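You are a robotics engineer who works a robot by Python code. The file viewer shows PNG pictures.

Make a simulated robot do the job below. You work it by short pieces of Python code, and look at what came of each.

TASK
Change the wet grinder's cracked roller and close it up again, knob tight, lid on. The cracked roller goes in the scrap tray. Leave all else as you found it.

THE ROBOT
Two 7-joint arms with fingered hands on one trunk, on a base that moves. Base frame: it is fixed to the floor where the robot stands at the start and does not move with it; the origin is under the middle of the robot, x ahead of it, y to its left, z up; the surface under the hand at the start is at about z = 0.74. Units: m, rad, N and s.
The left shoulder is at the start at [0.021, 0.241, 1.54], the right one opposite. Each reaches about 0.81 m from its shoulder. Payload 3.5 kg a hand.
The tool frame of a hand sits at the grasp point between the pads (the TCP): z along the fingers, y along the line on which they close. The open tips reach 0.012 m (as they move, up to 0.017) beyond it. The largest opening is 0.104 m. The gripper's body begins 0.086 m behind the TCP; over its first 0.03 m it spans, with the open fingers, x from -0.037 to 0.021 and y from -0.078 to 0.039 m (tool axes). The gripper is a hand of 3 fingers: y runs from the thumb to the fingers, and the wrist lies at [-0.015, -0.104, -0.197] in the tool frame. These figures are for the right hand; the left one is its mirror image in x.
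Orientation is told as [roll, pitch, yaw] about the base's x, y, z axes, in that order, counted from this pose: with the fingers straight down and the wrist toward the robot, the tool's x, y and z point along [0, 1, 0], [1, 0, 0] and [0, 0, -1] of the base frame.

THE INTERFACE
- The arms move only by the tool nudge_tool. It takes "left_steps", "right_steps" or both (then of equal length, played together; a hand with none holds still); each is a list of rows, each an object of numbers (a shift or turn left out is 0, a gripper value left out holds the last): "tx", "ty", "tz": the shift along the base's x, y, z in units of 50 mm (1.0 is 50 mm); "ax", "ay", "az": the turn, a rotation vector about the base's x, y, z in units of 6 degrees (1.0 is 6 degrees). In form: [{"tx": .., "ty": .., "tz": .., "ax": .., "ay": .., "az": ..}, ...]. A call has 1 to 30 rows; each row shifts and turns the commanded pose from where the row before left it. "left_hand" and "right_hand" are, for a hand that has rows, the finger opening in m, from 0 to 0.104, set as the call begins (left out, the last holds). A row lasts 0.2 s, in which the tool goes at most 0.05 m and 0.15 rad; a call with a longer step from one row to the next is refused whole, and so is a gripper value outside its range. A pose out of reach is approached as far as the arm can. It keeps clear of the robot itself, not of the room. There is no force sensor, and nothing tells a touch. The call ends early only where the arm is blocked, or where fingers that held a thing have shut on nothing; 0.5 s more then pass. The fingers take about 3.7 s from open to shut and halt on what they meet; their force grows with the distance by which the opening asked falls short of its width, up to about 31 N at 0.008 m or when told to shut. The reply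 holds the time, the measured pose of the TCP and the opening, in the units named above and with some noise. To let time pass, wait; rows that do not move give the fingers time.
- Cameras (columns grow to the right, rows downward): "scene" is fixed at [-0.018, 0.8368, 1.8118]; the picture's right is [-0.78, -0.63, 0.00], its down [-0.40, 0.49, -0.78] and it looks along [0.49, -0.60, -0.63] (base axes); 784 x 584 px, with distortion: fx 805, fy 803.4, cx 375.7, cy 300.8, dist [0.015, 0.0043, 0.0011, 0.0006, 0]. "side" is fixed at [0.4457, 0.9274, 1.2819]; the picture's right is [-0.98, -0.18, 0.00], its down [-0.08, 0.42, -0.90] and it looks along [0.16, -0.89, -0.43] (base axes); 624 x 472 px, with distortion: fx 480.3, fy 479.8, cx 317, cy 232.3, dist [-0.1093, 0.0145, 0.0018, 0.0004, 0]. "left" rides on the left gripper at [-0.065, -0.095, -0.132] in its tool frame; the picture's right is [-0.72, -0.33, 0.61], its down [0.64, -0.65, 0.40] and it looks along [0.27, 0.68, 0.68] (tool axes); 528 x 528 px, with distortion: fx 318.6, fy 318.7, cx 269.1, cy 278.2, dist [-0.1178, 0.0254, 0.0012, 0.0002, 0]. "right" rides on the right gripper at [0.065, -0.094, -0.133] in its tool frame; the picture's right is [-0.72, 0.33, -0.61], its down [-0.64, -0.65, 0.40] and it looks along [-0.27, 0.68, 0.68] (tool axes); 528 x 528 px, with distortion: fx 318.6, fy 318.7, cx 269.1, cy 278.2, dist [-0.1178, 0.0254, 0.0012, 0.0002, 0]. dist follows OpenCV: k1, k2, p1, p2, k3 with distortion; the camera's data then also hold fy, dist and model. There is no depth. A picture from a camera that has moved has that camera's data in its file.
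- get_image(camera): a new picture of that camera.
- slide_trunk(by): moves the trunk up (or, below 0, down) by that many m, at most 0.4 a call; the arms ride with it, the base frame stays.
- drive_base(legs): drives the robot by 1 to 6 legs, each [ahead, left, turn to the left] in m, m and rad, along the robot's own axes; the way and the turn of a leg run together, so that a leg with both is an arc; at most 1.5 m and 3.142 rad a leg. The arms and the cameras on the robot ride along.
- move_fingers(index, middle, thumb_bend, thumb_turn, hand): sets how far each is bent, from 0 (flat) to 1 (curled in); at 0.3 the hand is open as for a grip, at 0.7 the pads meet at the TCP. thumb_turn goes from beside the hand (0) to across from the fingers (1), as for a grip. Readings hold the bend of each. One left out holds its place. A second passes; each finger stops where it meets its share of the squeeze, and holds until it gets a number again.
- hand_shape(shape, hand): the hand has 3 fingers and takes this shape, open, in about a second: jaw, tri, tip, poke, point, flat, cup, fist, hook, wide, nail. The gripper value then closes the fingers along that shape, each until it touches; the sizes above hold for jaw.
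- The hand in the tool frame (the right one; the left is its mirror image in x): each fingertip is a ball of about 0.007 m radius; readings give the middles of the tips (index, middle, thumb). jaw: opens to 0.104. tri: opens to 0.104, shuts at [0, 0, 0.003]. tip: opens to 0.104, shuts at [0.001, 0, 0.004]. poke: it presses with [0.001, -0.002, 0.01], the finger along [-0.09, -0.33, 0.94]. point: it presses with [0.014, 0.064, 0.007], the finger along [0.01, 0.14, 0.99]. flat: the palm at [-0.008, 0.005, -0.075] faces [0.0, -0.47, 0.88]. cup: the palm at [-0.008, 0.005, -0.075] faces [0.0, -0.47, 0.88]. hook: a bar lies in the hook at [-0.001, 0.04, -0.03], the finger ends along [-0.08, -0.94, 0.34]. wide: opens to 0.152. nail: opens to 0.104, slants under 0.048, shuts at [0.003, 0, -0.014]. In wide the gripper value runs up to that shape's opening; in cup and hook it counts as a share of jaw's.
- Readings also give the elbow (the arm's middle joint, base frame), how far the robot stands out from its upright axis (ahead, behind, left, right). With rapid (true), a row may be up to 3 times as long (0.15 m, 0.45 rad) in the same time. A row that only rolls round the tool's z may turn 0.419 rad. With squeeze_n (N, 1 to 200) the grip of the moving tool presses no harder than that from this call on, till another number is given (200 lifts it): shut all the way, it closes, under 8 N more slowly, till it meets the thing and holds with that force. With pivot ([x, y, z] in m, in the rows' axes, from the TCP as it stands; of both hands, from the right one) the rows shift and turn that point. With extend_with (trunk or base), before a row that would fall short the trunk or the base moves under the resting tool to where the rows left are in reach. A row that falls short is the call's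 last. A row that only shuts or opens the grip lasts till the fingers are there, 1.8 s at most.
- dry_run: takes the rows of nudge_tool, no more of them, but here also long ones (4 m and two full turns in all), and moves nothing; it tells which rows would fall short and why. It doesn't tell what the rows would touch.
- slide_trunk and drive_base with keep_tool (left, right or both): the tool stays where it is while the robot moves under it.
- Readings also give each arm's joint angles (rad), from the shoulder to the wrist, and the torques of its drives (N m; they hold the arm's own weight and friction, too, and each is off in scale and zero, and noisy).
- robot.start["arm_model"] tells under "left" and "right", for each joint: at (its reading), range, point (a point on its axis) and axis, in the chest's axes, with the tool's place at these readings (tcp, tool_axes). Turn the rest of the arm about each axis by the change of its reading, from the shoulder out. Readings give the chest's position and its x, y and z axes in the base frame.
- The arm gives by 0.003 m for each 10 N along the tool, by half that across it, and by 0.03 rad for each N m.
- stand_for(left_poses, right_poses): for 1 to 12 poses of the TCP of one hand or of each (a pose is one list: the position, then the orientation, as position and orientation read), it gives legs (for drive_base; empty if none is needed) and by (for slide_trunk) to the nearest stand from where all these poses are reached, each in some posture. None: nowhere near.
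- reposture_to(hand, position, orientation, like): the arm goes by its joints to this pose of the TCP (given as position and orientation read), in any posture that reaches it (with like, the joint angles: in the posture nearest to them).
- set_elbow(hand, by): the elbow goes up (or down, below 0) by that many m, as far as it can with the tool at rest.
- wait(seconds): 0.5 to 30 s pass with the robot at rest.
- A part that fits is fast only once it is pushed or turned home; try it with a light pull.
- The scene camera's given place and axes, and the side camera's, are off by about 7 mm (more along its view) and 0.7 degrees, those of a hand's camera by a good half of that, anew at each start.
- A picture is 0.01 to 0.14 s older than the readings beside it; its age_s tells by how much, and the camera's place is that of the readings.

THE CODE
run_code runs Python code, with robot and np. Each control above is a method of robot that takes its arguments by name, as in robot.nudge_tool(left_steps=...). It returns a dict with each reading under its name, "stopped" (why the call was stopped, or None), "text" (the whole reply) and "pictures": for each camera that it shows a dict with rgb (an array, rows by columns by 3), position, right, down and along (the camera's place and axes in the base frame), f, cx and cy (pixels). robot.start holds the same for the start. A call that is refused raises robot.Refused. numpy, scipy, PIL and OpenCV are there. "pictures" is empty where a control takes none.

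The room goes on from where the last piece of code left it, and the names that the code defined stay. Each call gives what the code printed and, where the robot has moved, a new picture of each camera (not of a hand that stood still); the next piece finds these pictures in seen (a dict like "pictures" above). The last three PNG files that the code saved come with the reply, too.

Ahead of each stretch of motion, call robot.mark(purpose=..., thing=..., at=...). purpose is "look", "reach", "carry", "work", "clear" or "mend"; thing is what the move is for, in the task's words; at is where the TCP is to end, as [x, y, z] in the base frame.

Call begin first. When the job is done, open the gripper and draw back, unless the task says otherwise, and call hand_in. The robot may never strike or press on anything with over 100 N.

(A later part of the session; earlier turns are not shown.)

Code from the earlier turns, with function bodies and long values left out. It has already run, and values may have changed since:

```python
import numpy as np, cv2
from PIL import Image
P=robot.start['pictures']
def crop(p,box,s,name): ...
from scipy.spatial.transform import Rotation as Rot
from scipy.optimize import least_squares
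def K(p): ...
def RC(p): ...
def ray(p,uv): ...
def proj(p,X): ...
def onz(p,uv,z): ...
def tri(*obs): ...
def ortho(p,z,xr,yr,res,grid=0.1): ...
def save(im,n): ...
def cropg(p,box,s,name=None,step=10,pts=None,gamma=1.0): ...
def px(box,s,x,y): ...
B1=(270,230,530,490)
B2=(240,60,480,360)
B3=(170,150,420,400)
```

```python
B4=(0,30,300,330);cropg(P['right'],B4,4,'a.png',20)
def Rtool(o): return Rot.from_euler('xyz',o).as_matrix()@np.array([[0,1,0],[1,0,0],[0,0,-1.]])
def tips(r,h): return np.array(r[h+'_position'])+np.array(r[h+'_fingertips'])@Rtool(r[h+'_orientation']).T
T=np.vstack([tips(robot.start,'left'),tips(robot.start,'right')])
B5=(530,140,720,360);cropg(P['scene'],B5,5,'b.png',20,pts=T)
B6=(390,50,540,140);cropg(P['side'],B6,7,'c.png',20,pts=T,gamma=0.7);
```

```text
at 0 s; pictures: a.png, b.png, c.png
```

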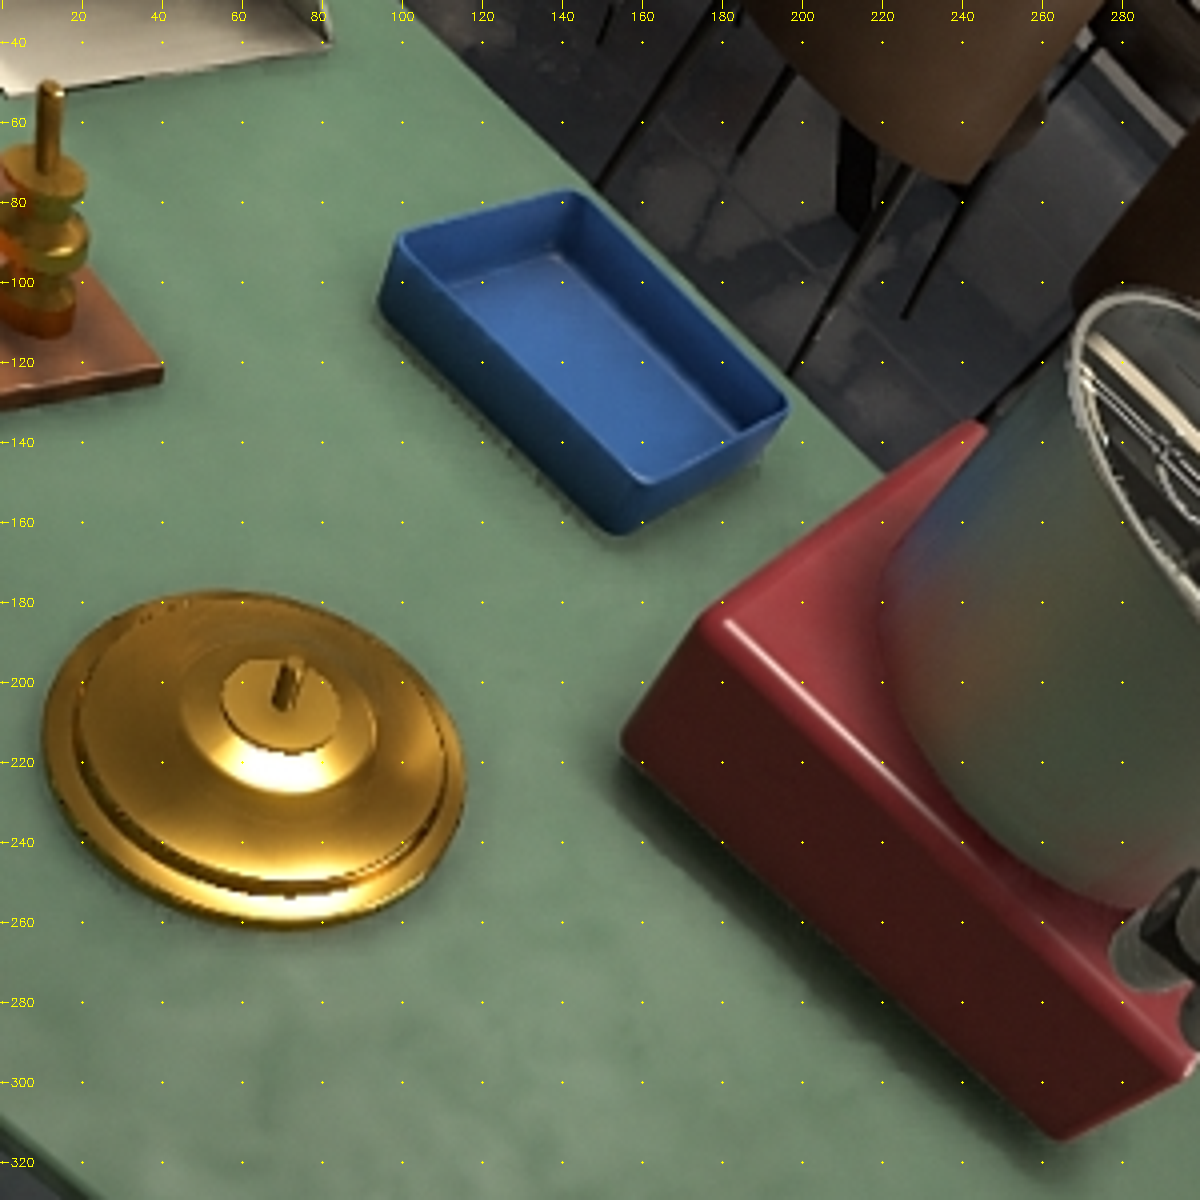

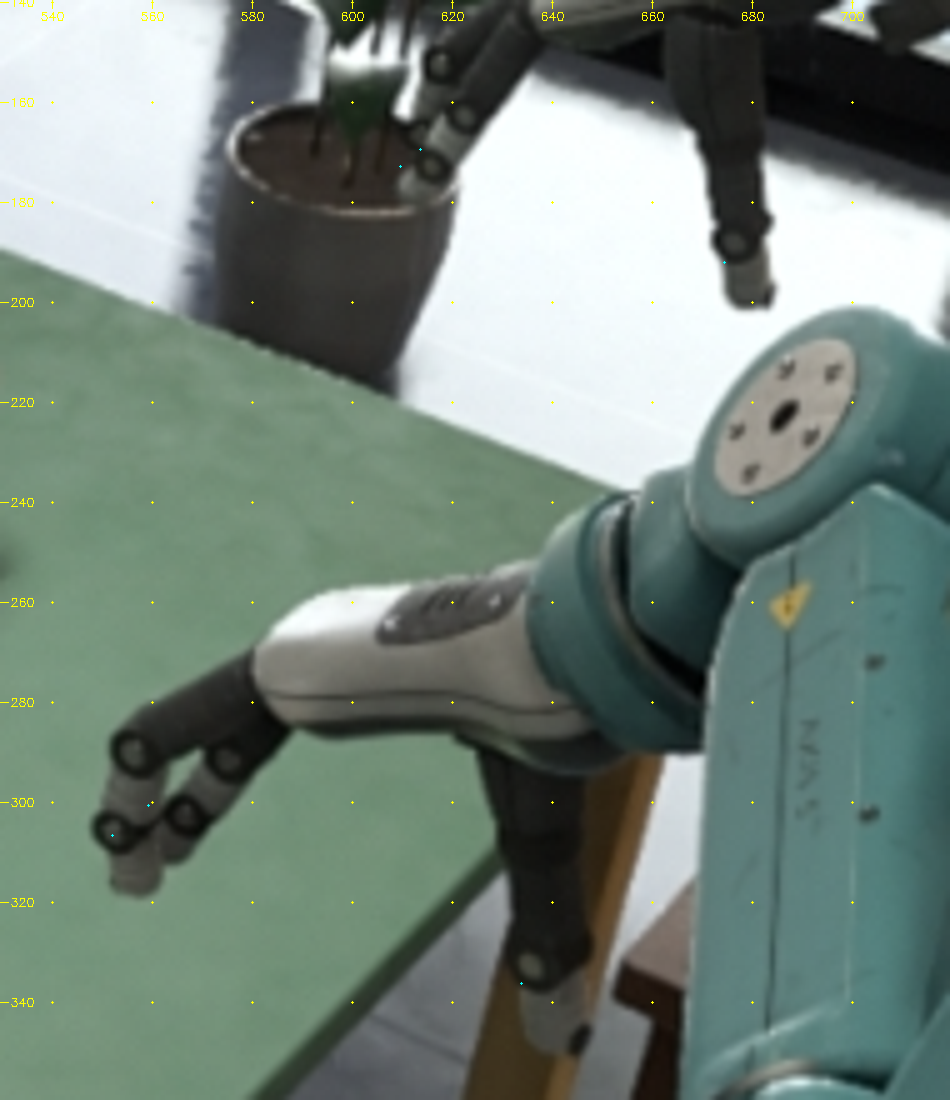

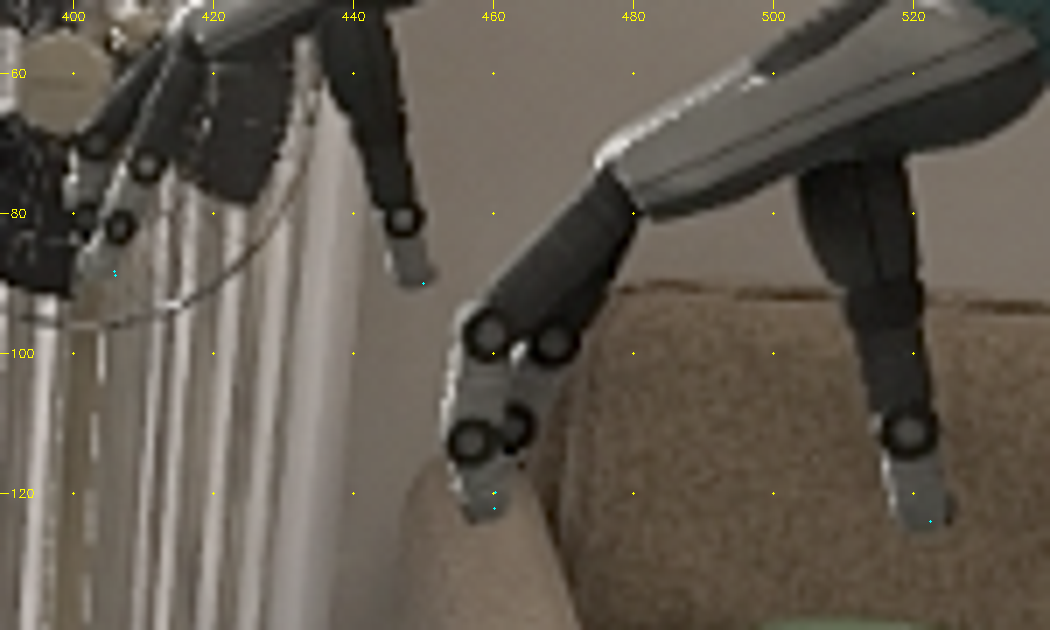

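```python
CAMS=['scene','side','left','right']
COR={c:np.zeros(6) for c in CAMS}
def cor(p,c,x=None):
    x=COR[c] if x is None else x
    R0=RC(p); U,_,Vt=np.linalg.svd(R0); R0=U@Vt
    R=Rot.from_rotvec(x[:3]).as_matrix()@R0
    q=dict(p); q['right'],q['down'],q['along']=R; q['position']=np.array(p['position'])+R0.T@x[3:]; return q
OBS=[] # (name,cam,pic,uv,sigma)
KNOWN=[] # (X,cam,pic,uv,sigma)
def add(n,sc=None,le=None,si=None,ri=None,s=0.6):
    for c,b,v in (('scene',B1,sc),('left',B2,le),('side',B3,si),('right',B4,ri)):
        if v is not None: OBS.append((n,c,P[c],px(b,4,*v),s))
add('pinA',(820,408),(628,510),(712,241),(294,662))
add('pinAb',(819,449),(645,541),(713,277),(282,704))
add('pinB',(421,477),(135,664),(518,288),(52,86))
add('pinC',(514,756),(67,1005),(739,398))
add('bd1',(748,860),(421,1050),(859,499))
add('bd2',(498,1017),(163,1168),(776,633))
add('bd3',(193,709),None,(378,539))
add('bd4',None,(299,688),None,(163,367))
add('wh1',(108,711),None,(305,564),(6,98),s=1)
add('tr1',(461,252),(404,330),(380,241),(648,484),s=1)
add('tr2',(278,153),(312,250),(196,228),(786,407),s=1)
add('tr3',(57,296),(118,432),None,(574,192),s=1)
add('tr4',(240,407),(187,530),(290,351),(402,237),s=1)
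OBS+= [('lk','scene',P['scene'],(340+538/5-.5,110+168/5-.5),.7),('lk','right',P['right'],(200+675/5-.5,80+338/5-.5),.7),('lk','side',P['side'],(200+456/6-.5,80+136/6-.5),.7),
('ok','scene',P['scene'],(340+531/5-.5,110+250/5-.5),.7),('ok','right',P['right'],(200+595/5-.5,80+405/5-.5),.7),('ok','side',P['side'],(200+455/6-.5,80+212/6-.5),1),
('tc','side',P['side'],px(B3,4,982,66),1),('tc','right',P['right'],(306,522),1),
('cr1','side',P['side'],px((280,365),8,775,495),.7),('cr1','left',P['left'],px((80,380),7,787,463),.7),
('cr2','side',P['side'],px((280,365),8,497,846),.7),('cr2','left',P['left'],px((80,380),7,609,460),.7)]
for X,v in zip(T[[0,1,2,3,5]],[(170,842),(135,873),(553,1025),(419,183),(748,287)]): KNOWN.append((X,'scene',P['scene'],px(B5,5,*v),1.5))
for X,v in zip(T[[1,2,5]],[(480,500),(922,507),(410,270)]): KNOWN.append((X,'side',P['side'],px(B6,7,*v),1.2))
def BA(verbose=True):
    global LM
    names=sorted({o[0] for o in OBS}); X0=[]
    for n in names: X0.append(tri(*[(cor(o[2],o[1]),o[3]) for o in OBS if o[0]==n])[0])
    def f(x,rep=False):
        C={c:x[6*i:6*i+6] for i,c in enumerate(CAMS)}; L=dict(zip(names,x[24:].reshape(-1,3))); r=[]; cache={}
        def g(p,c):
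            if id(p) not in cache: cache[id(p)]=cor(p,c,C[c])
            return cache[id(p)]
        for n,c,p,uv,s in OBS:
            e=proj(g(p,c),L[n])[0]-uv; r+=list(e/s)
            if rep and np.abs(e).max()>1.2: print(n,c,e)
        for X,c,p,uv,s in KNOWN:
            e=proj(g(p,c),X)[0]-uv; r+=list(e/s)
            if rep and np.abs(e).max()>1.2: print('known',c,e)
        for c in CAMS:
            k=1 if c in('scene','side') else .55
            r+=list(C[c][:3]/(0.009*k))+list(C[c][3:]/(0.006*k))
        return np.array(r)
    s=least_squares(f,np.concatenate([COR[c] for c in CAMS]+[np.ravel(X0)]),x_scale=0.01,loss='soft_l1',f_scale=2)
    for i,c in enumerate(CAMS): COR[c]=s.x[6*i:6*i+6]
    LM=dict(zip(names,s.x[24:].reshape(-1,3)))
    if verbose: f(s.x,True); print(COR); [print(k,v) for k,v in LM.items()]
BA()
def circ(c,r,n=60): 
    a=np.linspace(0,2*np.pi,n,endpoint=False); return np.array(c)+np.stack([r*np.cos(a),r*np.sin(a),0*a],1)
c=LM['lk'][:2]
pts=np.vstack([circ([*c,0.998],0.114,120),circ(LM['lk'],0.016,24),circ(LM['ok'],0.021,24)])
cropg(cor(P['scene'],'scene'),(380,115,520,255),7,'a.png',20,pts)
cropg(cor(P['right'],'right'),(250,90,390,230),7,'b.png',20,pts)
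cropg(cor(P['side'],'side'),(220,90,340,190),8,'c.png',20,pts);
```

```text
known scene [-0.0882  2.0785]
{'scene': array([-0.0058,  0.0008, -0.0019, -0.0019, -0.0044,  0.0139]), 'side': array([ 0.0042, -0.002 , -0.0054, -0.0018, -0.0001, -0.004 ]), 'left': array([ 0.0052,  0.0036, -0.0005, -0.004 ,  0.0017,  0.0001]), 'right': array([-0.0015,  0.0001,  0.0025, -0.0006,  0.0011, -0.0019])}
bd1 [0.4656 0.0194 0.7458]
bd2 [0.4984 0.1537 0.7462]
bd3 [0.7128 0.102  0.7447]
bd4 [ 0.6804 -0.0316  0.7459]
cr1 [0.4522 0.4375 0.7393]
cr2 [0.4909 0.5192 0.7396]
lk [ 0.8152 -0.427   1.0243]
ok [ 0.8159 -0.4261  0.9874]
pinA [ 0.5724 -0.1917  0.8016]
pinAb [ 0.5719 -0.1921  0.777 ]
pinB [0.6549 0.0095 0.8534]
pinC [0.5234 0.1126 0.8507]
tc [ 0.3941 -0.8118  0.7321]
tr1 [ 0.7977 -0.202   0.7809]
tr2 [ 0.9286 -0.2082  0.7796]
tr3 [ 0.936  -0.0448  0.7804]
tr4 [ 0.8066 -0.0388  0.7801]
wh1 [0.746  0.1232 0.7383]
at 0 s; pictures: a.png, b.png, c.png
```

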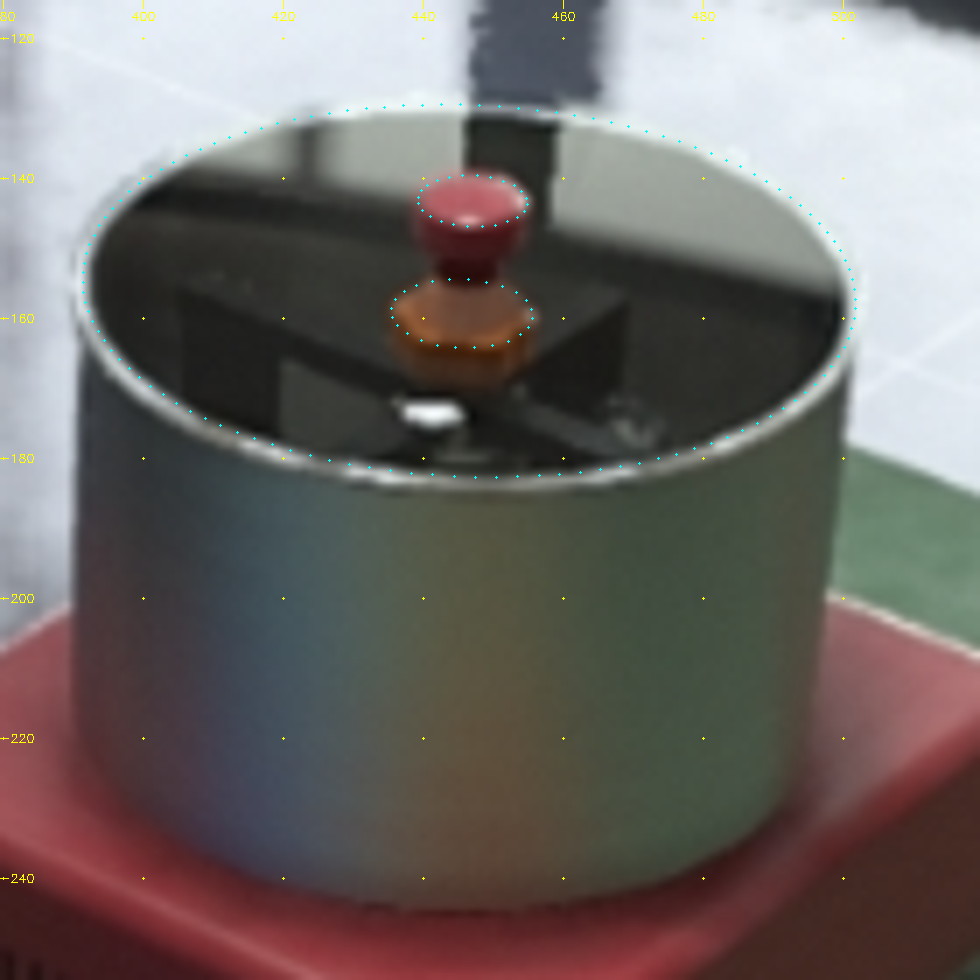

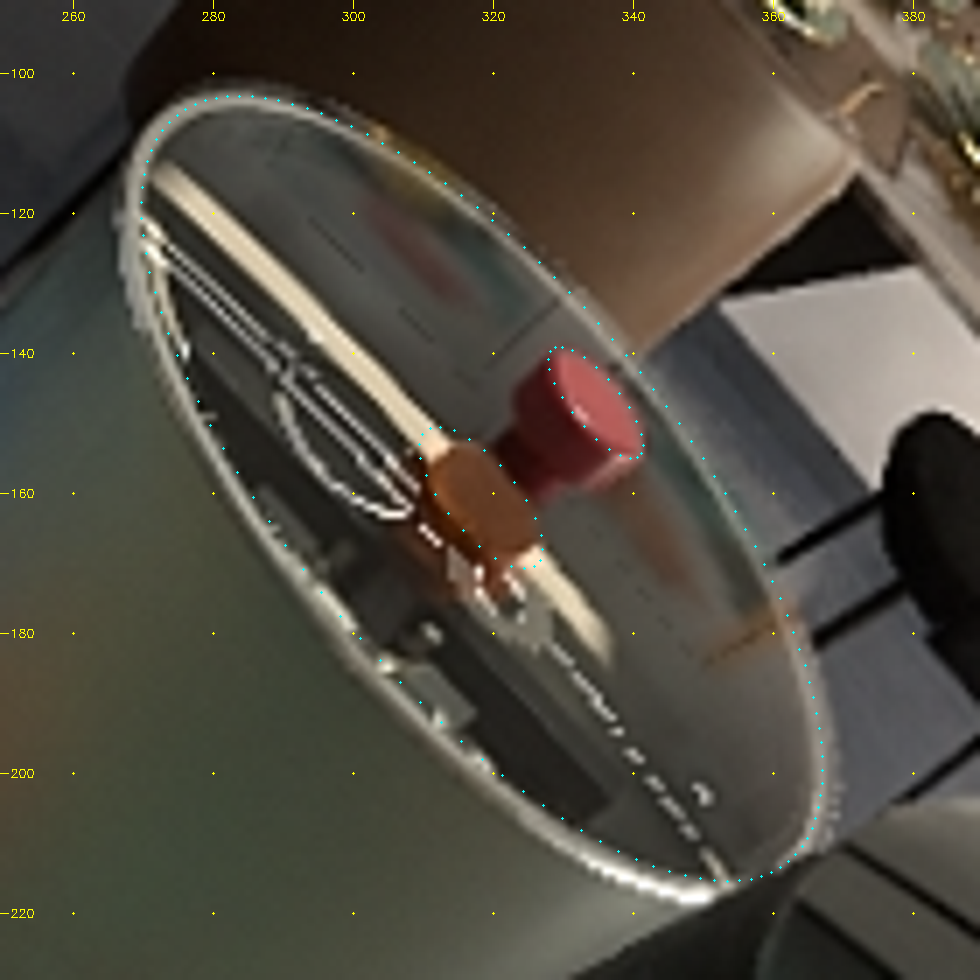

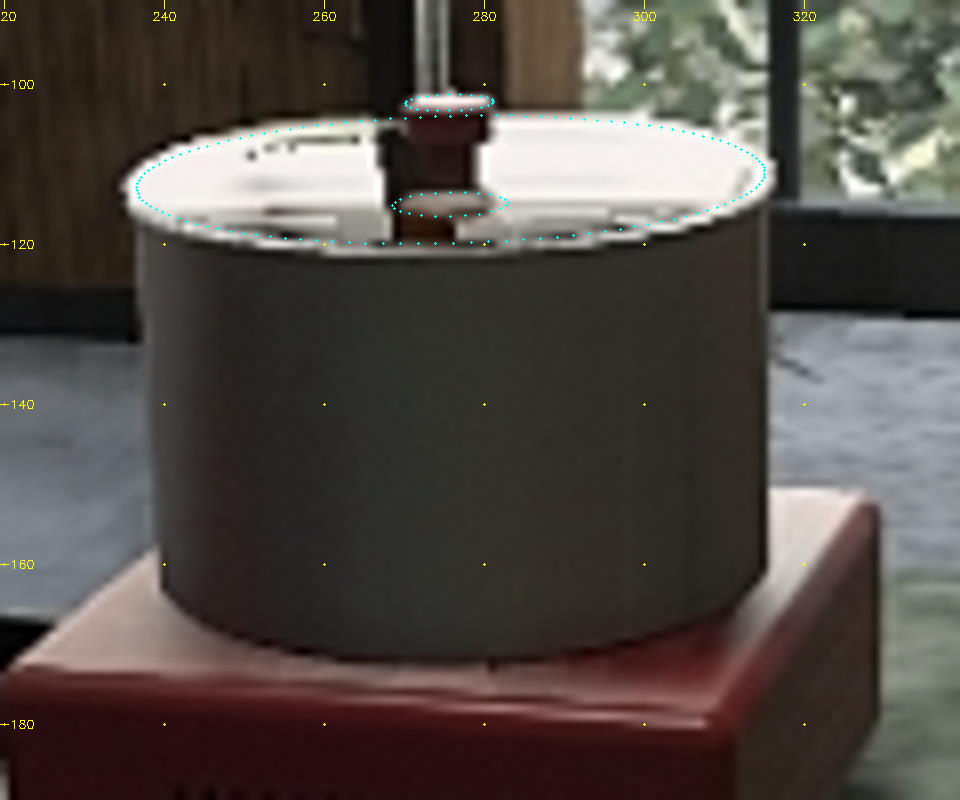

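```python
G=np.array([0.8155,-0.4265])
poses=[[*G,1.01,0,0,0],[*G,1.12,0,0,0],[*G,0.98,0,0,1.2],[*G,0.98,0,0,-0.8],[G[0]+.05,G[1],0.9,0,0,1.5],[0.53,-0.66,0.77,0,0,0],[0.53,-0.38,0.76,0,0,0],[0.86,-0.12,0.79,0,0,1.0]]
print(robot.stand_for(right_poses=poses))
print(robot.stand_for(right_poses=poses[:2]))
sp=cor(P['side'],'side')
pts=np.vstack([circ([0,0,0.74],0.15,60),circ([0,0,0.25],0.24,90),circ([0,0,1.2],0.1,60)])
cropg(sp,(400,0,624,472),2.5,'a.png',40,pts,gamma=0.7)
print(onz(cor(P['left'],'left'),(358,441),0),onz(cor(P['right'],'right'),(146,473),0),onz(cor(P['scene'],'scene'),(606,464),0))
for uv in [(412,195),(412,222),(590,190)]: print(onz(sp,uv,0.45))
print(onz(cor(P['scene'],'scene'),(640,452),0),onz(sp,(412,318),0))
cropg(cor(P['scene'],'scene'),(380,115,520,200),8,'b.png',20,gamma=0.5);
```

```text
{'stopped': None, 'text': 'legs: [[0.3, -0.075, 0.0], [0.0, 0.0, 0.524]]\nby: -0.4', 'legs': [[0.3, -0.075, 0.0], [0.0, 0.0, 0.524]], 'by': -0.4, 'pictures': {}}
{'stopped': None, 'text': 'legs: [[0.225, -0.075, 0.0]]\nby: -0.3', 'legs': [[0.225, -0.075, 0.0]], 'by': -0.3, 'pictures': {}}
[0.4625 0.3788 0.    ] [ 0.4233 -0.7517  0.    ] [ 0.4263 -0.7552 -0.    ]
[ 0.3834 -1.2445  0.45  ]
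[ 0.3831 -0.9299  0.45  ]
[-0.5212 -1.4902  0.45  ]
[ 0.37   -0.8576  0.    ] [ 0.3453 -0.8804  0.    ]
at 0 s; pictures: scene, side, a.png, b.png
```

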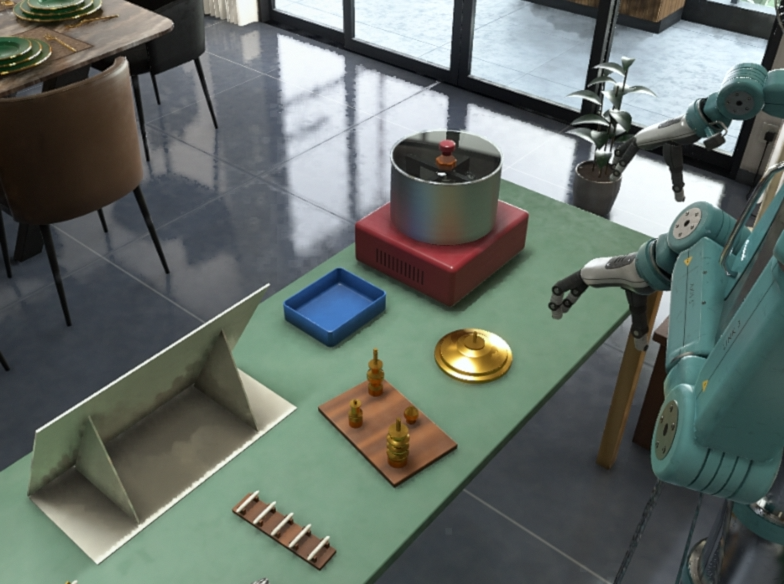

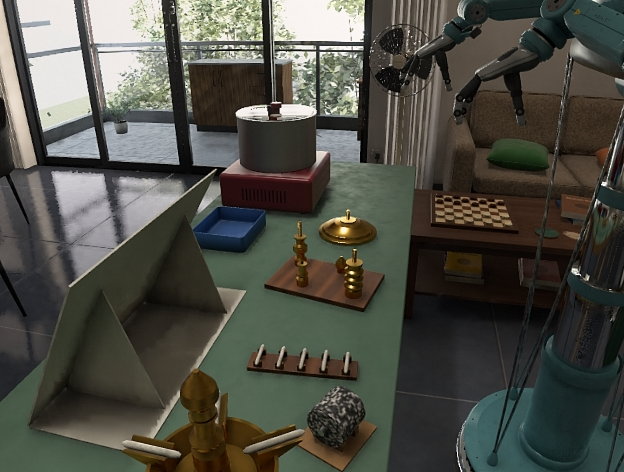

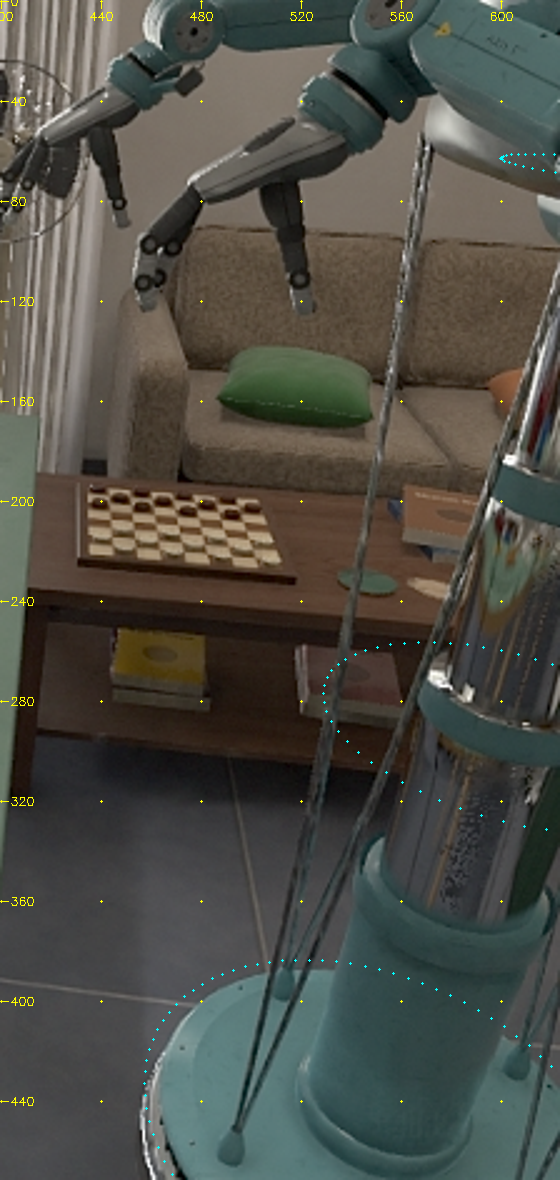

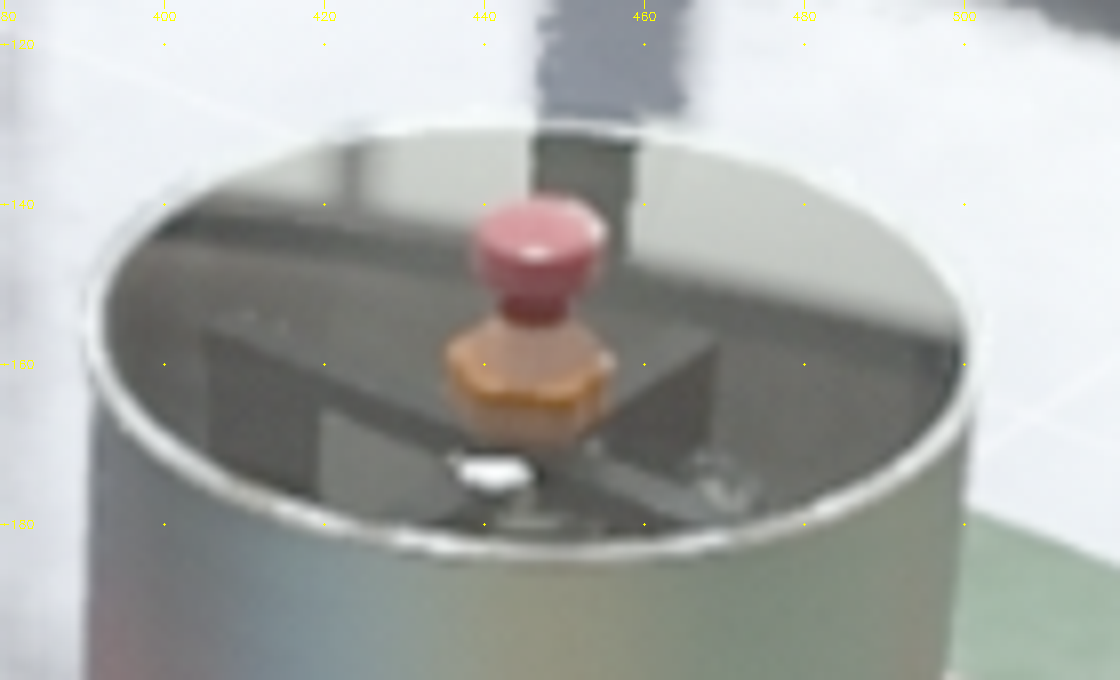

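```python
AM=robot.start['arm_model']
def rodr(a,t):
    Kx=np.array([[0,-a[2],a[1]],[a[2],0,-a[0]],[-a[1],a[0],0]]); return np.eye(3)+np.sin(t)*Kx+(1-np.cos(t))*Kx@Kx
AMn={h:{k:np.array(v,float) for k,v in AM[h].items()} for h in AM}
for h in AMn: AMn[h]['axis']/=np.linalg.norm(AMn[h]['axis'],axis=1)[:,None]
def fk(h,q):
    m=AMn[h];R=np.eye(3);t=np.zeros(3);ps=[];ax=[]
    for i in range(7):
        ps.append(R@m['point'][i]+t);ax.append(R@m['axis'][i])
        Ri=rodr(m['axis'][i],q[i]-m['at'][i]);t=t+R@(m['point'][i]-Ri@m['point'][i]);R=R@Ri
    return R@m['tcp']+t,R@m['tool_axes'].T,np.array(ps),np.array(ax)
def ik(h,p,R,q0,st,mar=0.08,it=60):
    Rc=rodr([0,0,1],st[2]);pc=np.array([st[0],st[1],st[3]])
    p=Rc.T@(np.array(p)-pc);R=Rc.T@R;q=np.array(q0,float);lo=AMn[h]['range'][:,0]+mar;hi=AMn[h]['range'][:,1]-mar; lo[3]=0.35
    for k in range(it):
        P_,R_,ps,ax=fk(h,q);e=np.r_[p-P_,0.3*cv2.Rodrigues(R@R_.T)[0].ravel()]
        if np.linalg.norm(e)<5e-4: return q,True
        J=np.vstack([np.cross(ax,P_-ps).T,0.3*ax.T]);w=np.ones(7)
        for _ in range(2):
            Jw=J*w;dq=w*(Jw.T@np.linalg.solve(Jw@Jw.T+4e-4*np.eye(6),e))
            w=np.where(((q<=lo)&(dq<0))|((q>=hi)&(dq>0)),0,w)
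        dq*=min(1,0.4/ (np.abs(dq).max()+1e-9));q=np.clip(q+dq,lo,hi)
    return q,False
q0=np.array(robot.start['right_joint angles'])
def yawrange(p,st,h='right',y0=None):
    y0=0.3 if y0 is None else y0
    q,ok=ik(h,p,Rtool([0,0,y0]),AMn[h]['at'],st,it=150)
    if not ok: return None
    out=[]
    for s in(-1,1):
        qq=q;y=y0
        while abs(y-y0)<4:
            q2,ok=ik(h,p,Rtool([0,0,y+s*.15]),qq,st,it=25)
            if not ok or np.abs(q2-qq).max()>0.7:break
            qq=q2;y+=s*.15
        out.append(round(y,2))
    return out
for hd,by in((0.3,-.2),(0.55,-.2),(0.55,-.3),(0.8,-.15),(0.8,-.3)):
  for cz in(1.45,1.35,1.25):
    st=(0.21,by,hd,cz)
    print(st,[yawrange(p,st) for p in([*G,.98],[*G,1.14],[G[0]+.05,G[1],.89],[.86,-.12,.78],[.535,-.68,.765],[.53,-.4,.76])])
```

```text
(0.21, -0.2, 0.3, 1.45) [[-1.5, 1.2], [-2.1, 1.8], None, None, None, [-2.25, 2.1]]
(0.21, -0.2, 0.3, 1.35) [[-1.95, 1.65], [-2.25, 1.95], [-1.05, 0.75], None, [-3.3, 1.35], [-3.3, 4.35]]
(0.21, -0.2, 0.3, 1.25) [[-2.25, 1.95], [-1.95, 1.8], [-1.5, 1.2], None, [-3.75, 2.85], [-1.95, 4.35]]
(0.21, -0.2, 0.55, 1.45) [[-2.1, 1.65], [-2.25, 3.0], [-1.05, 0.6], None, None, [-3.45, 4.35]]
(0.21, -0.2, 0.55, 1.35) [[-2.7, 2.25], [-2.4, 2.85], [-1.65, 1.2], None, [-3.75, 1.35], [-3.75, 4.35]]
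(0.21, -0.2, 0.55, 1.25) [[-2.25, 3.15], [-2.25, 2.4], [-2.1, 1.65], [-0.45, 1.2], [-3.75, 2.85], [-1.8, 1.5]]
(0.21, -0.3, 0.55, 1.45) [[-1.8, 1.8], [-2.85, 2.85], [-0.75, 0.75], None, [-1.5, 0.9], [-2.55, 4.35]]
(0.21, -0.3, 0.55, 1.35) [[-2.4, 2.4], [-2.1, 3.0], [-1.35, 1.35], None, [-3.75, 4.35], [-2.7, 4.35]]
(0.21, -0.3, 0.55, 1.25) [[-2.1, 3.3], [-1.8, 2.55], [-1.8, 1.8], None, [-3.75, 4.35], [-1.5, 4.35]]
(0.21, -0.15, 0.8, 1.45) [[-2.7, 0.45], [-2.25, 2.55], [0.3, 0.75], None, None, [-3.75, 4.35]]
(0.21, -0.15, 0.8, 1.35) [[-2.25, 3.0], [-1.05, 2.25], [-2.1, 1.35], [-0.6, 1.05], [-0.6, 0.3], [-3.75, 0.6]]
(0.21, -0.15, 0.8, 1.25) [[-1.65, 3.15], [-0.6, 1.65], [-2.55, 1.8], [-1.35, 1.8], [-3.75, 1.5], [-1.95, 4.35]]
(0.21, -0.3, 0.8, 1.45) [[-2.55, 2.4], [-1.8, 3.6], [-1.35, 1.2], None, [-3.0, 0.6], [-3.75, 4.35]]
(0.21, -0.3, 0.8, 1.35) [[-3.3, 3.6], [-2.25, 3.6], [-1.95, 1.8], None, [0.15, 4.35], [-2.85, 4.35]]
(0.21, -0.3, 0.8, 1.25) [[-1.8, 3.3], [-0.3, 3.3], [-2.4, 2.4], [-0.3, 1.35], [-3.75, 3.3], [-1.5, 1.8]]
at 0 s; pictures: none, as the robot has not moved
```

```python
from scipy.spatial.transform import Slerp
S=dict(robot.start); CMD={}
def sync(hs=('left','right')):
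    for h in hs: CMD[h]=(np.array(S[h+'_position'],float),Rtool(S[h+'_orientation']))
sync()
def upd(r,h='right'):
    S.update({k:v for k,v in r.items() if k!='pictures'})
    print('t',r.get('time_s'),'stopped:',r['stopped'],'|',h,S[h+'_position'],S[h+'_orientation'],'open',S[h+'_opening'],'elbow',S[h+'_elbow'],'chest',S['chest position'])
    return r
def asR(o): return np.array(o) if np.shape(o)==(3,3) else Rtool([0,0,o] if np.ndim(o)==0 else o)
def path(h,wps,v=0.035,w=0.12,blend=0.03,start=None):
    p0,R0=start or CMD[h]; ps=[p0];Rs=[R0]
    for p,o in wps: ps.append(np.array(p,float));Rs.append(Rs[-1] if o is None else asR(o))
    ps=np.array(ps);RR=Rot.from_matrix(np.array(Rs))
    d=np.maximum(np.maximum(np.linalg.norm(np.diff(ps,axis=0),axis=1)/v,(RR[1:]*RR[:-1].inv()).magnitude()/w),1e-6)
    t=np.r_[0,np.cumsum(d)];Tt=t[-1];sl=Slerp(t,RR)
    n=int(np.ceil(Tt+(1 if Tt>1.5 else 0)));wt=np.ones(n)
    if n>2: wt[0]=wt[-1]=0.5
    ts=np.minimum(np.cumsum(wt)/wt.sum()*Tt,Tt);out=[]
    for s in ts:
        b=min(blend/v,s,Tt-s);ss=np.linspace(s-b,s+b,9)
        out.append((np.array([np.interp(ss,t,ps[:,i]).mean() for i in range(3)]),sl(s).as_matrix()))
    return out
def rows_of(h,poses,start=None):
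    p0,R0=start or CMD[h];rows=[]
    for p,R in poses:
        dp=(p-p0)/0.05;a=Rot.from_matrix(R@R0.T).as_rotvec()/np.radians(6)
        rows.append(dict(zip(('tx','ty','tz','ax','ay','az'),map(float,np.r_[dp,a]))));p0,R0=p,R
    return rows
def dry(h,wps,**k):
    rows=rows_of(h,path(h,wps,**k)); print(len(rows),robot.dry_run(**{h+'_steps':rows})['text'])
def go(h,wps,grip=None,extra={},**k):
    poses=path(h,wps,**k)
    while poses:
        ch,poses=poses[:30],poses[30:];a={h+'_steps':rows_of(h,ch),**extra}
        if grip is not None:a[h+'_hand']=grip
        r=upd(robot.nudge_tool(**a),h)
        if r['stopped']: print(r['text']);sync([h]);return r
        CMD[h]=ch[-1]
    return r
def grip(h,o,n=1,**k): return upd(robot.nudge_tool(**{h+'_steps':[{'tx':0}]*n,h+'_hand':o},**k),h)
def leg_to(x,y,hd):
    x0,y0,h0=S['robot x, y, heading'];th=hd-h0
    d=rodr([0,0,1],-h0-th/2)@np.array([x-x0,y-y0,0])/np.sinc(th/2/np.pi); return [float(d[0]),float(d[1]),float(th)]
dry('left',[([0.27,0.30,1.087],0.0)])
robot.mark(purpose='reach',thing='lid',at=[0.77,-0.345,1.084])
go('left',[([0.27,0.30,1.087],0.0)],v=0.045)
upd(robot.slide_trunk(by=-0.16,keep_tool='right'))
r=upd(robot.drive_base(legs=[leg_to(0.21,-0.22,0.6)]));sync();print(r['text'])
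```

```text
11 every row is in reach
left fingertips at the last pose, as now bent (base frame): [[0.328, 0.294, 1.084], [0.329, 0.311, 1.083], [0.211, 0.3, 1.085]]
t 2.3 stopped: None | left [0.2723, 0.298, 1.0857] [-0.002, 0.001, 0.001] open 0.1037 elbow [0.014, 0.5153, 1.4091] chest [0.0018, -0.0001, 1.5414]
t 5.2 stopped: None | right [0.3921, -0.4184, 1.0833] [0.0, 0.001, 0.002] open 0.1039 elbow [0.0196, -0.5134, 1.2443] chest [0.0105, -0.0004, 1.3812]
t 7.7 stopped: None | right [0.7666, -0.3455, 1.0838] [0.001, 0.0, 0.598] open 0.1039 elbow [0.5153, -0.6328, 1.2437] chest [0.2158, -0.213, 1.3814]
time_s: 7.7
left_position: [0.2615, 0.1801, 0.9271]
left_orientation: [0.0, -0.001, 0.598]
left_opening: 0.1037
left_shape: jaw
left_bend: [0.3, 0.3, 0.3, 0.97]
left_fingertips: [[-0.0059, 0.0575, 0.003], [0.0118, 0.0591, 0.0037], [0.0, -0.0593, 0.0026]]
left_joint angles: [-0.506, 0.988, -0.333, 2.267, -0.005, -0.904, 1.026]
left_joint torques: [1.78, 6.55, 2.94, 3.2, -0.3, 0.32, -0.04]
left_elbow: [-0.0974, 0.1626, 1.2177]
right_position: [0.7666, -0.3455, 1.0838]
right_orientation: [0.001, 0.0, 0.598]
right_opening: 0.1039
right_shape: jaw
right_bend: [0.3, 0.3, 0.3, 0.97]
right_fingertips: [[0.0063, 0.0581, 0.0028], [-0.0109, 0.0587, 0.0039], [-0.001, -0.0587, 0.0019]]
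right_joint angles: [-0.25, 1.098, 0.239, 2.115, 0.894, -1.143, 0.415]
right_joint torques: [4.42, 12.48, 5.77, 2.12, -0.01, 0.38, -0.01]
right_elbow: [0.5153, -0.6328, 1.2437]
trunk travel left (down, up): [-0.474, 0.28]
robot x, y, heading: [0.2086, -0.2195, 0.598]
stands out: [0.468, 0.24, 0.564, 0.586]
chest position: [0.2158, -0.213, 1.3814]
chest axes: [[0.8263, 0.5624, -0.0307], [-0.5626, 0.8267, 0.0004], [0.0256, 0.017, 0.9995]]
at 8 s; pictures: scene, right, left, side
```

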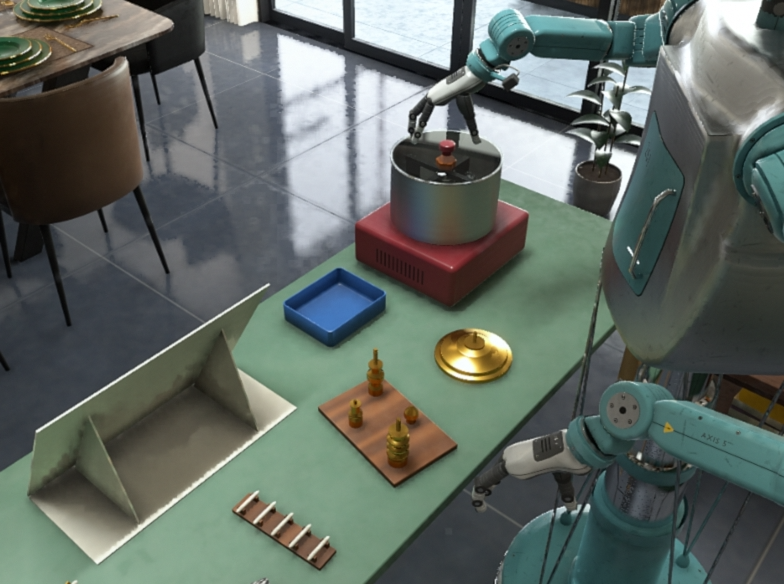

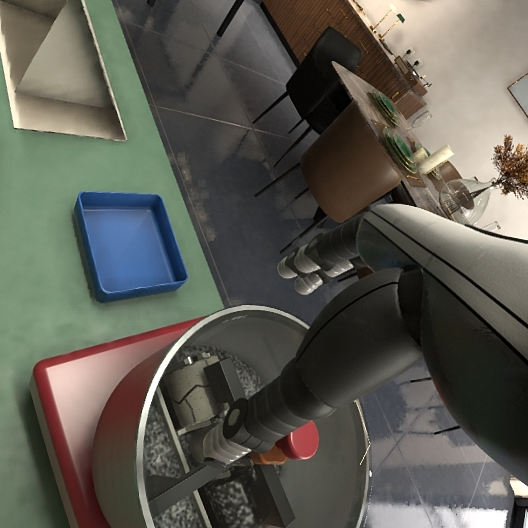

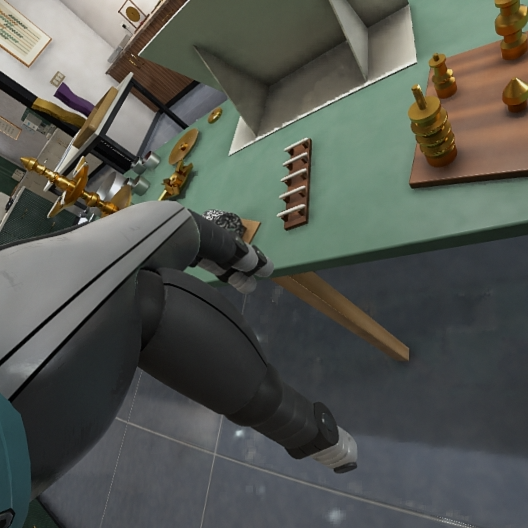

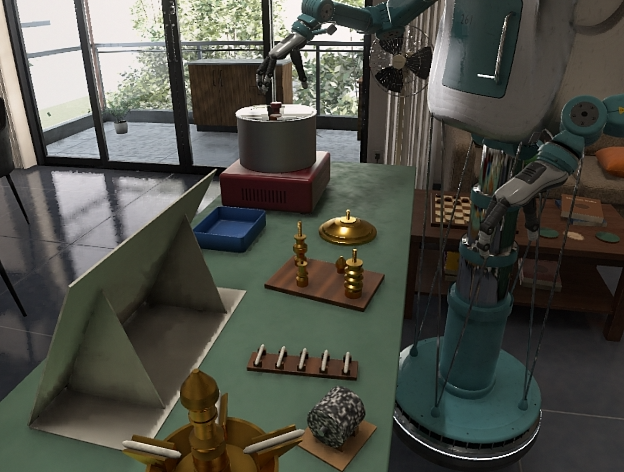

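```python
V={}
V[1]=dict(seen)
pr=cor(V[1]['right'],'right')
pts=np.vstack([circ([*G,0.997],0.116,120),circ(LM['lk'],0.016,24),[LM[k] for k in('tr1','tr2','tr3','tr4','wh1')]])
Ba=(120,290,390,528);cropg(pr,Ba,4.5,'a.png',20,pts,gamma=0.7)
Bb=(0,100,220,320);cropg(pr,Bb,4.5,'b.png',20,pts)
Bc=(380,0,528,200);cropg(cor(V[1]['left'],'left'),Bc,5,'c.png',20,np.array([LM[k] for k in('pinC','bd2','bd3','wh1')]));
```

```text
at 8 s; pictures: a.png, b.png, c.png
```

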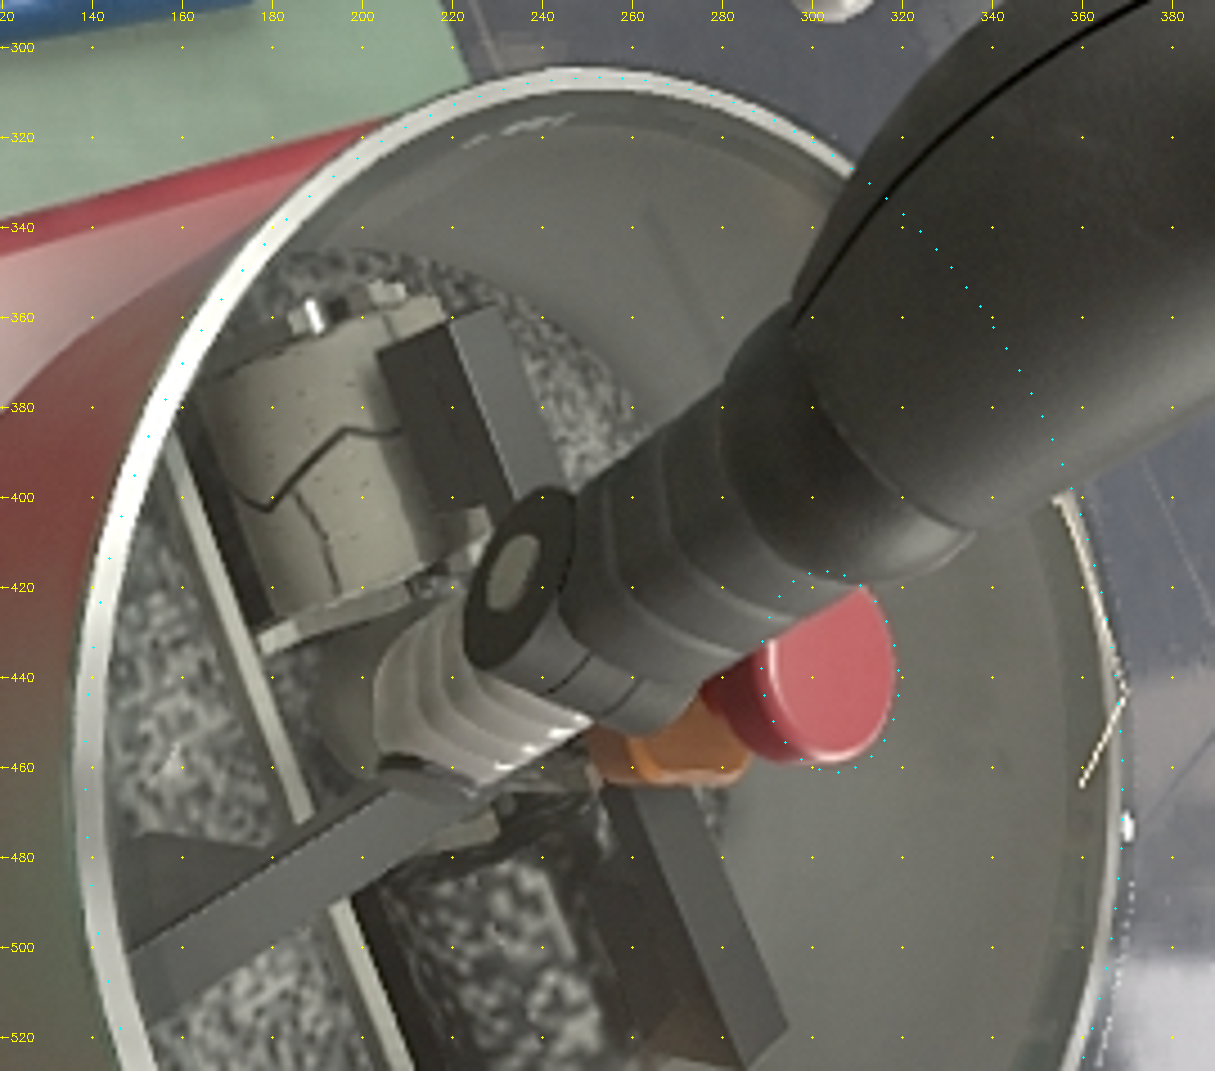

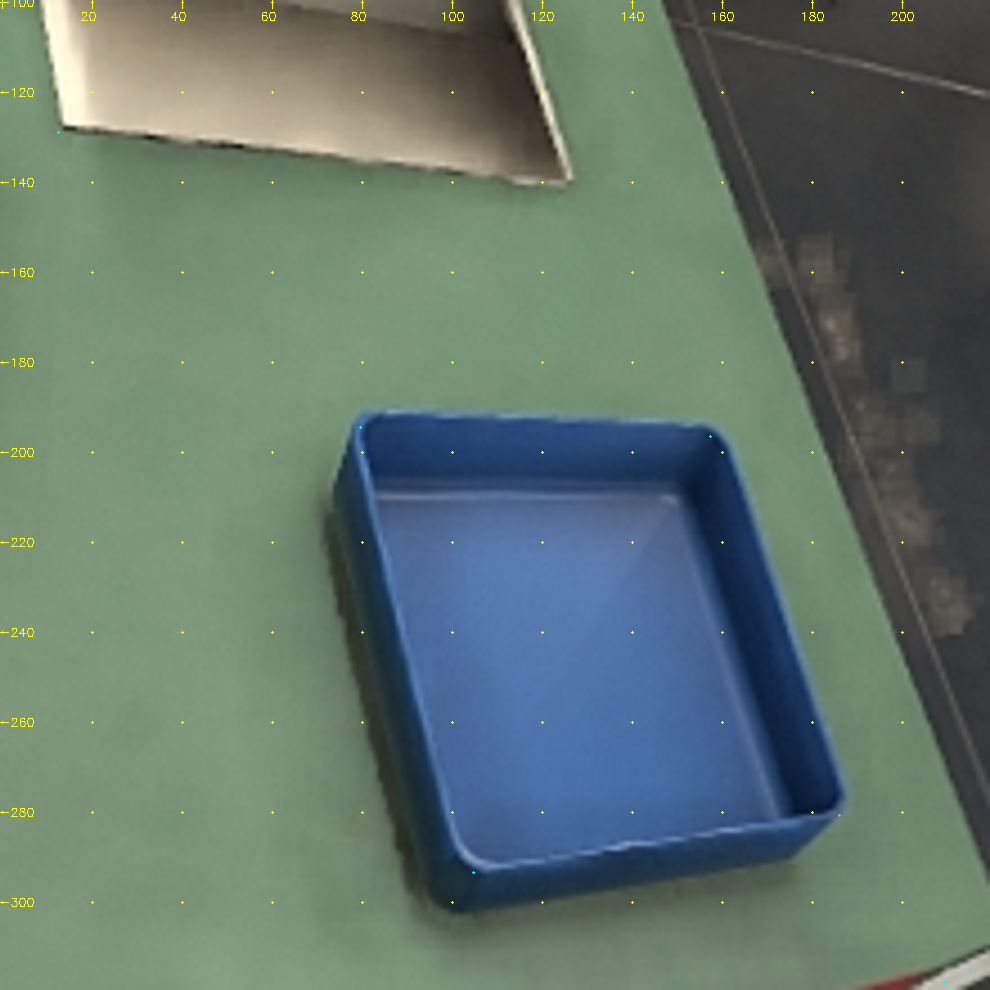

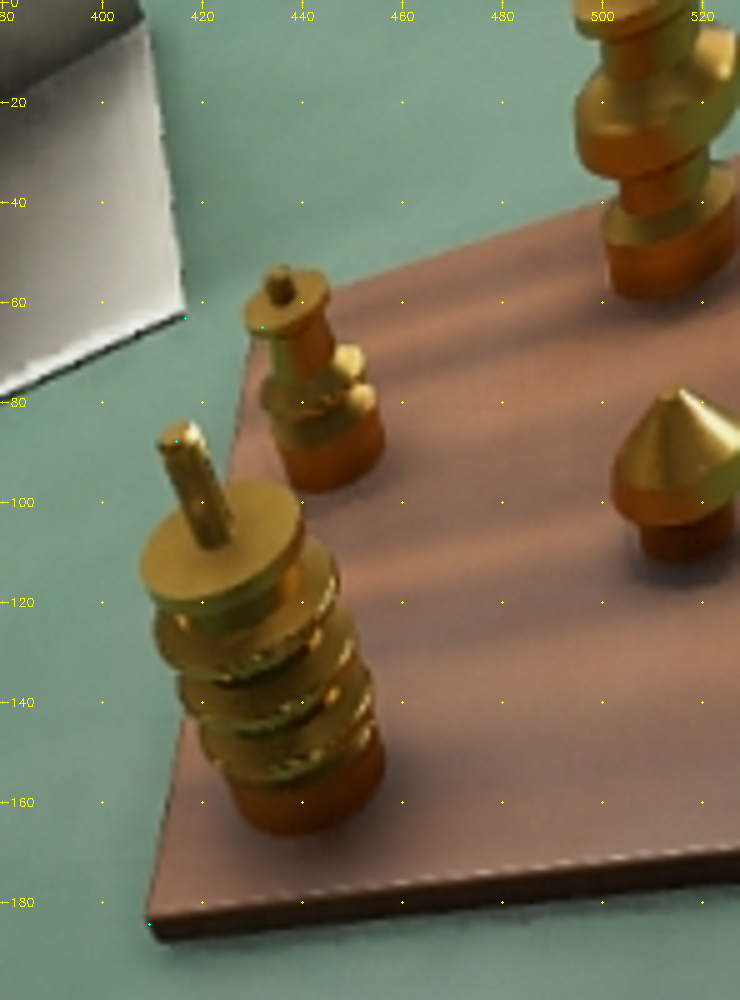

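```python
OBS+=[('lk','right',V[1]['right'],px(Ba,4.5,829,667),.7),('wh1','right',V[1]['right'],px(Bb,4.5,64,127),1),
('pinC','left',V[1]['left'],px(Bc,5,177,436),.7),('bd2','left',V[1]['left'],px(Bc,5,146,920),.7),('wh1','left',V[1]['left'],px(Bc,5,185,312),1)]
BA(False);print(LM['lk'],LM['ok'])
G=LM['lk'][:2].copy()
def at(p,yaw,off=(-0.002,0,0)): return np.array(p,float)-asR(yaw)@np.array(off)
YL=0.0
dry('right',[(at([*G,1.055],YL),YL),(at([*G,1.02],YL),YL),(at([*G,1.07],YL),YL),([0.60,-0.64,1.07],YL),([0.54,-0.675,1.0],YL),([0.54,-0.675,0.80],YL)],v=0.05)
robot.mark(purpose='reach',thing='lid',at=list(at([*G,1.02],YL)))
r=go('right',[(at([*G,1.065],YL),YL),(at([*G,1.05],YL),YL)],grip=0.06,v=0.02,w=0.1,blend=0.015);print(S['right_fingertips'])
```

```text
[ 0.814  -0.4253  1.025 ] [ 0.8149 -0.4245  0.9882]
20 every row is in reach
right fingertips at the last pose, as now bent (base frame): [[0.597, -0.669, 0.797], [0.598, -0.686, 0.796], [0.48, -0.675, 0.798]]
t 9.6 stopped: None | right [0.8134, -0.4236, 1.0494] [-0.002, -0.003, 0.002] open 0.06 elbow [0.4981, -0.6201, 1.2116] chest [0.2155, -0.2131, 1.3814]
[[0.0061, 0.0367, 0.0047], [-0.0107, 0.0366, 0.0039], [-0.0003, -0.0381, 0.0028]]
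at 10 s; pictures: scene, right, side
```

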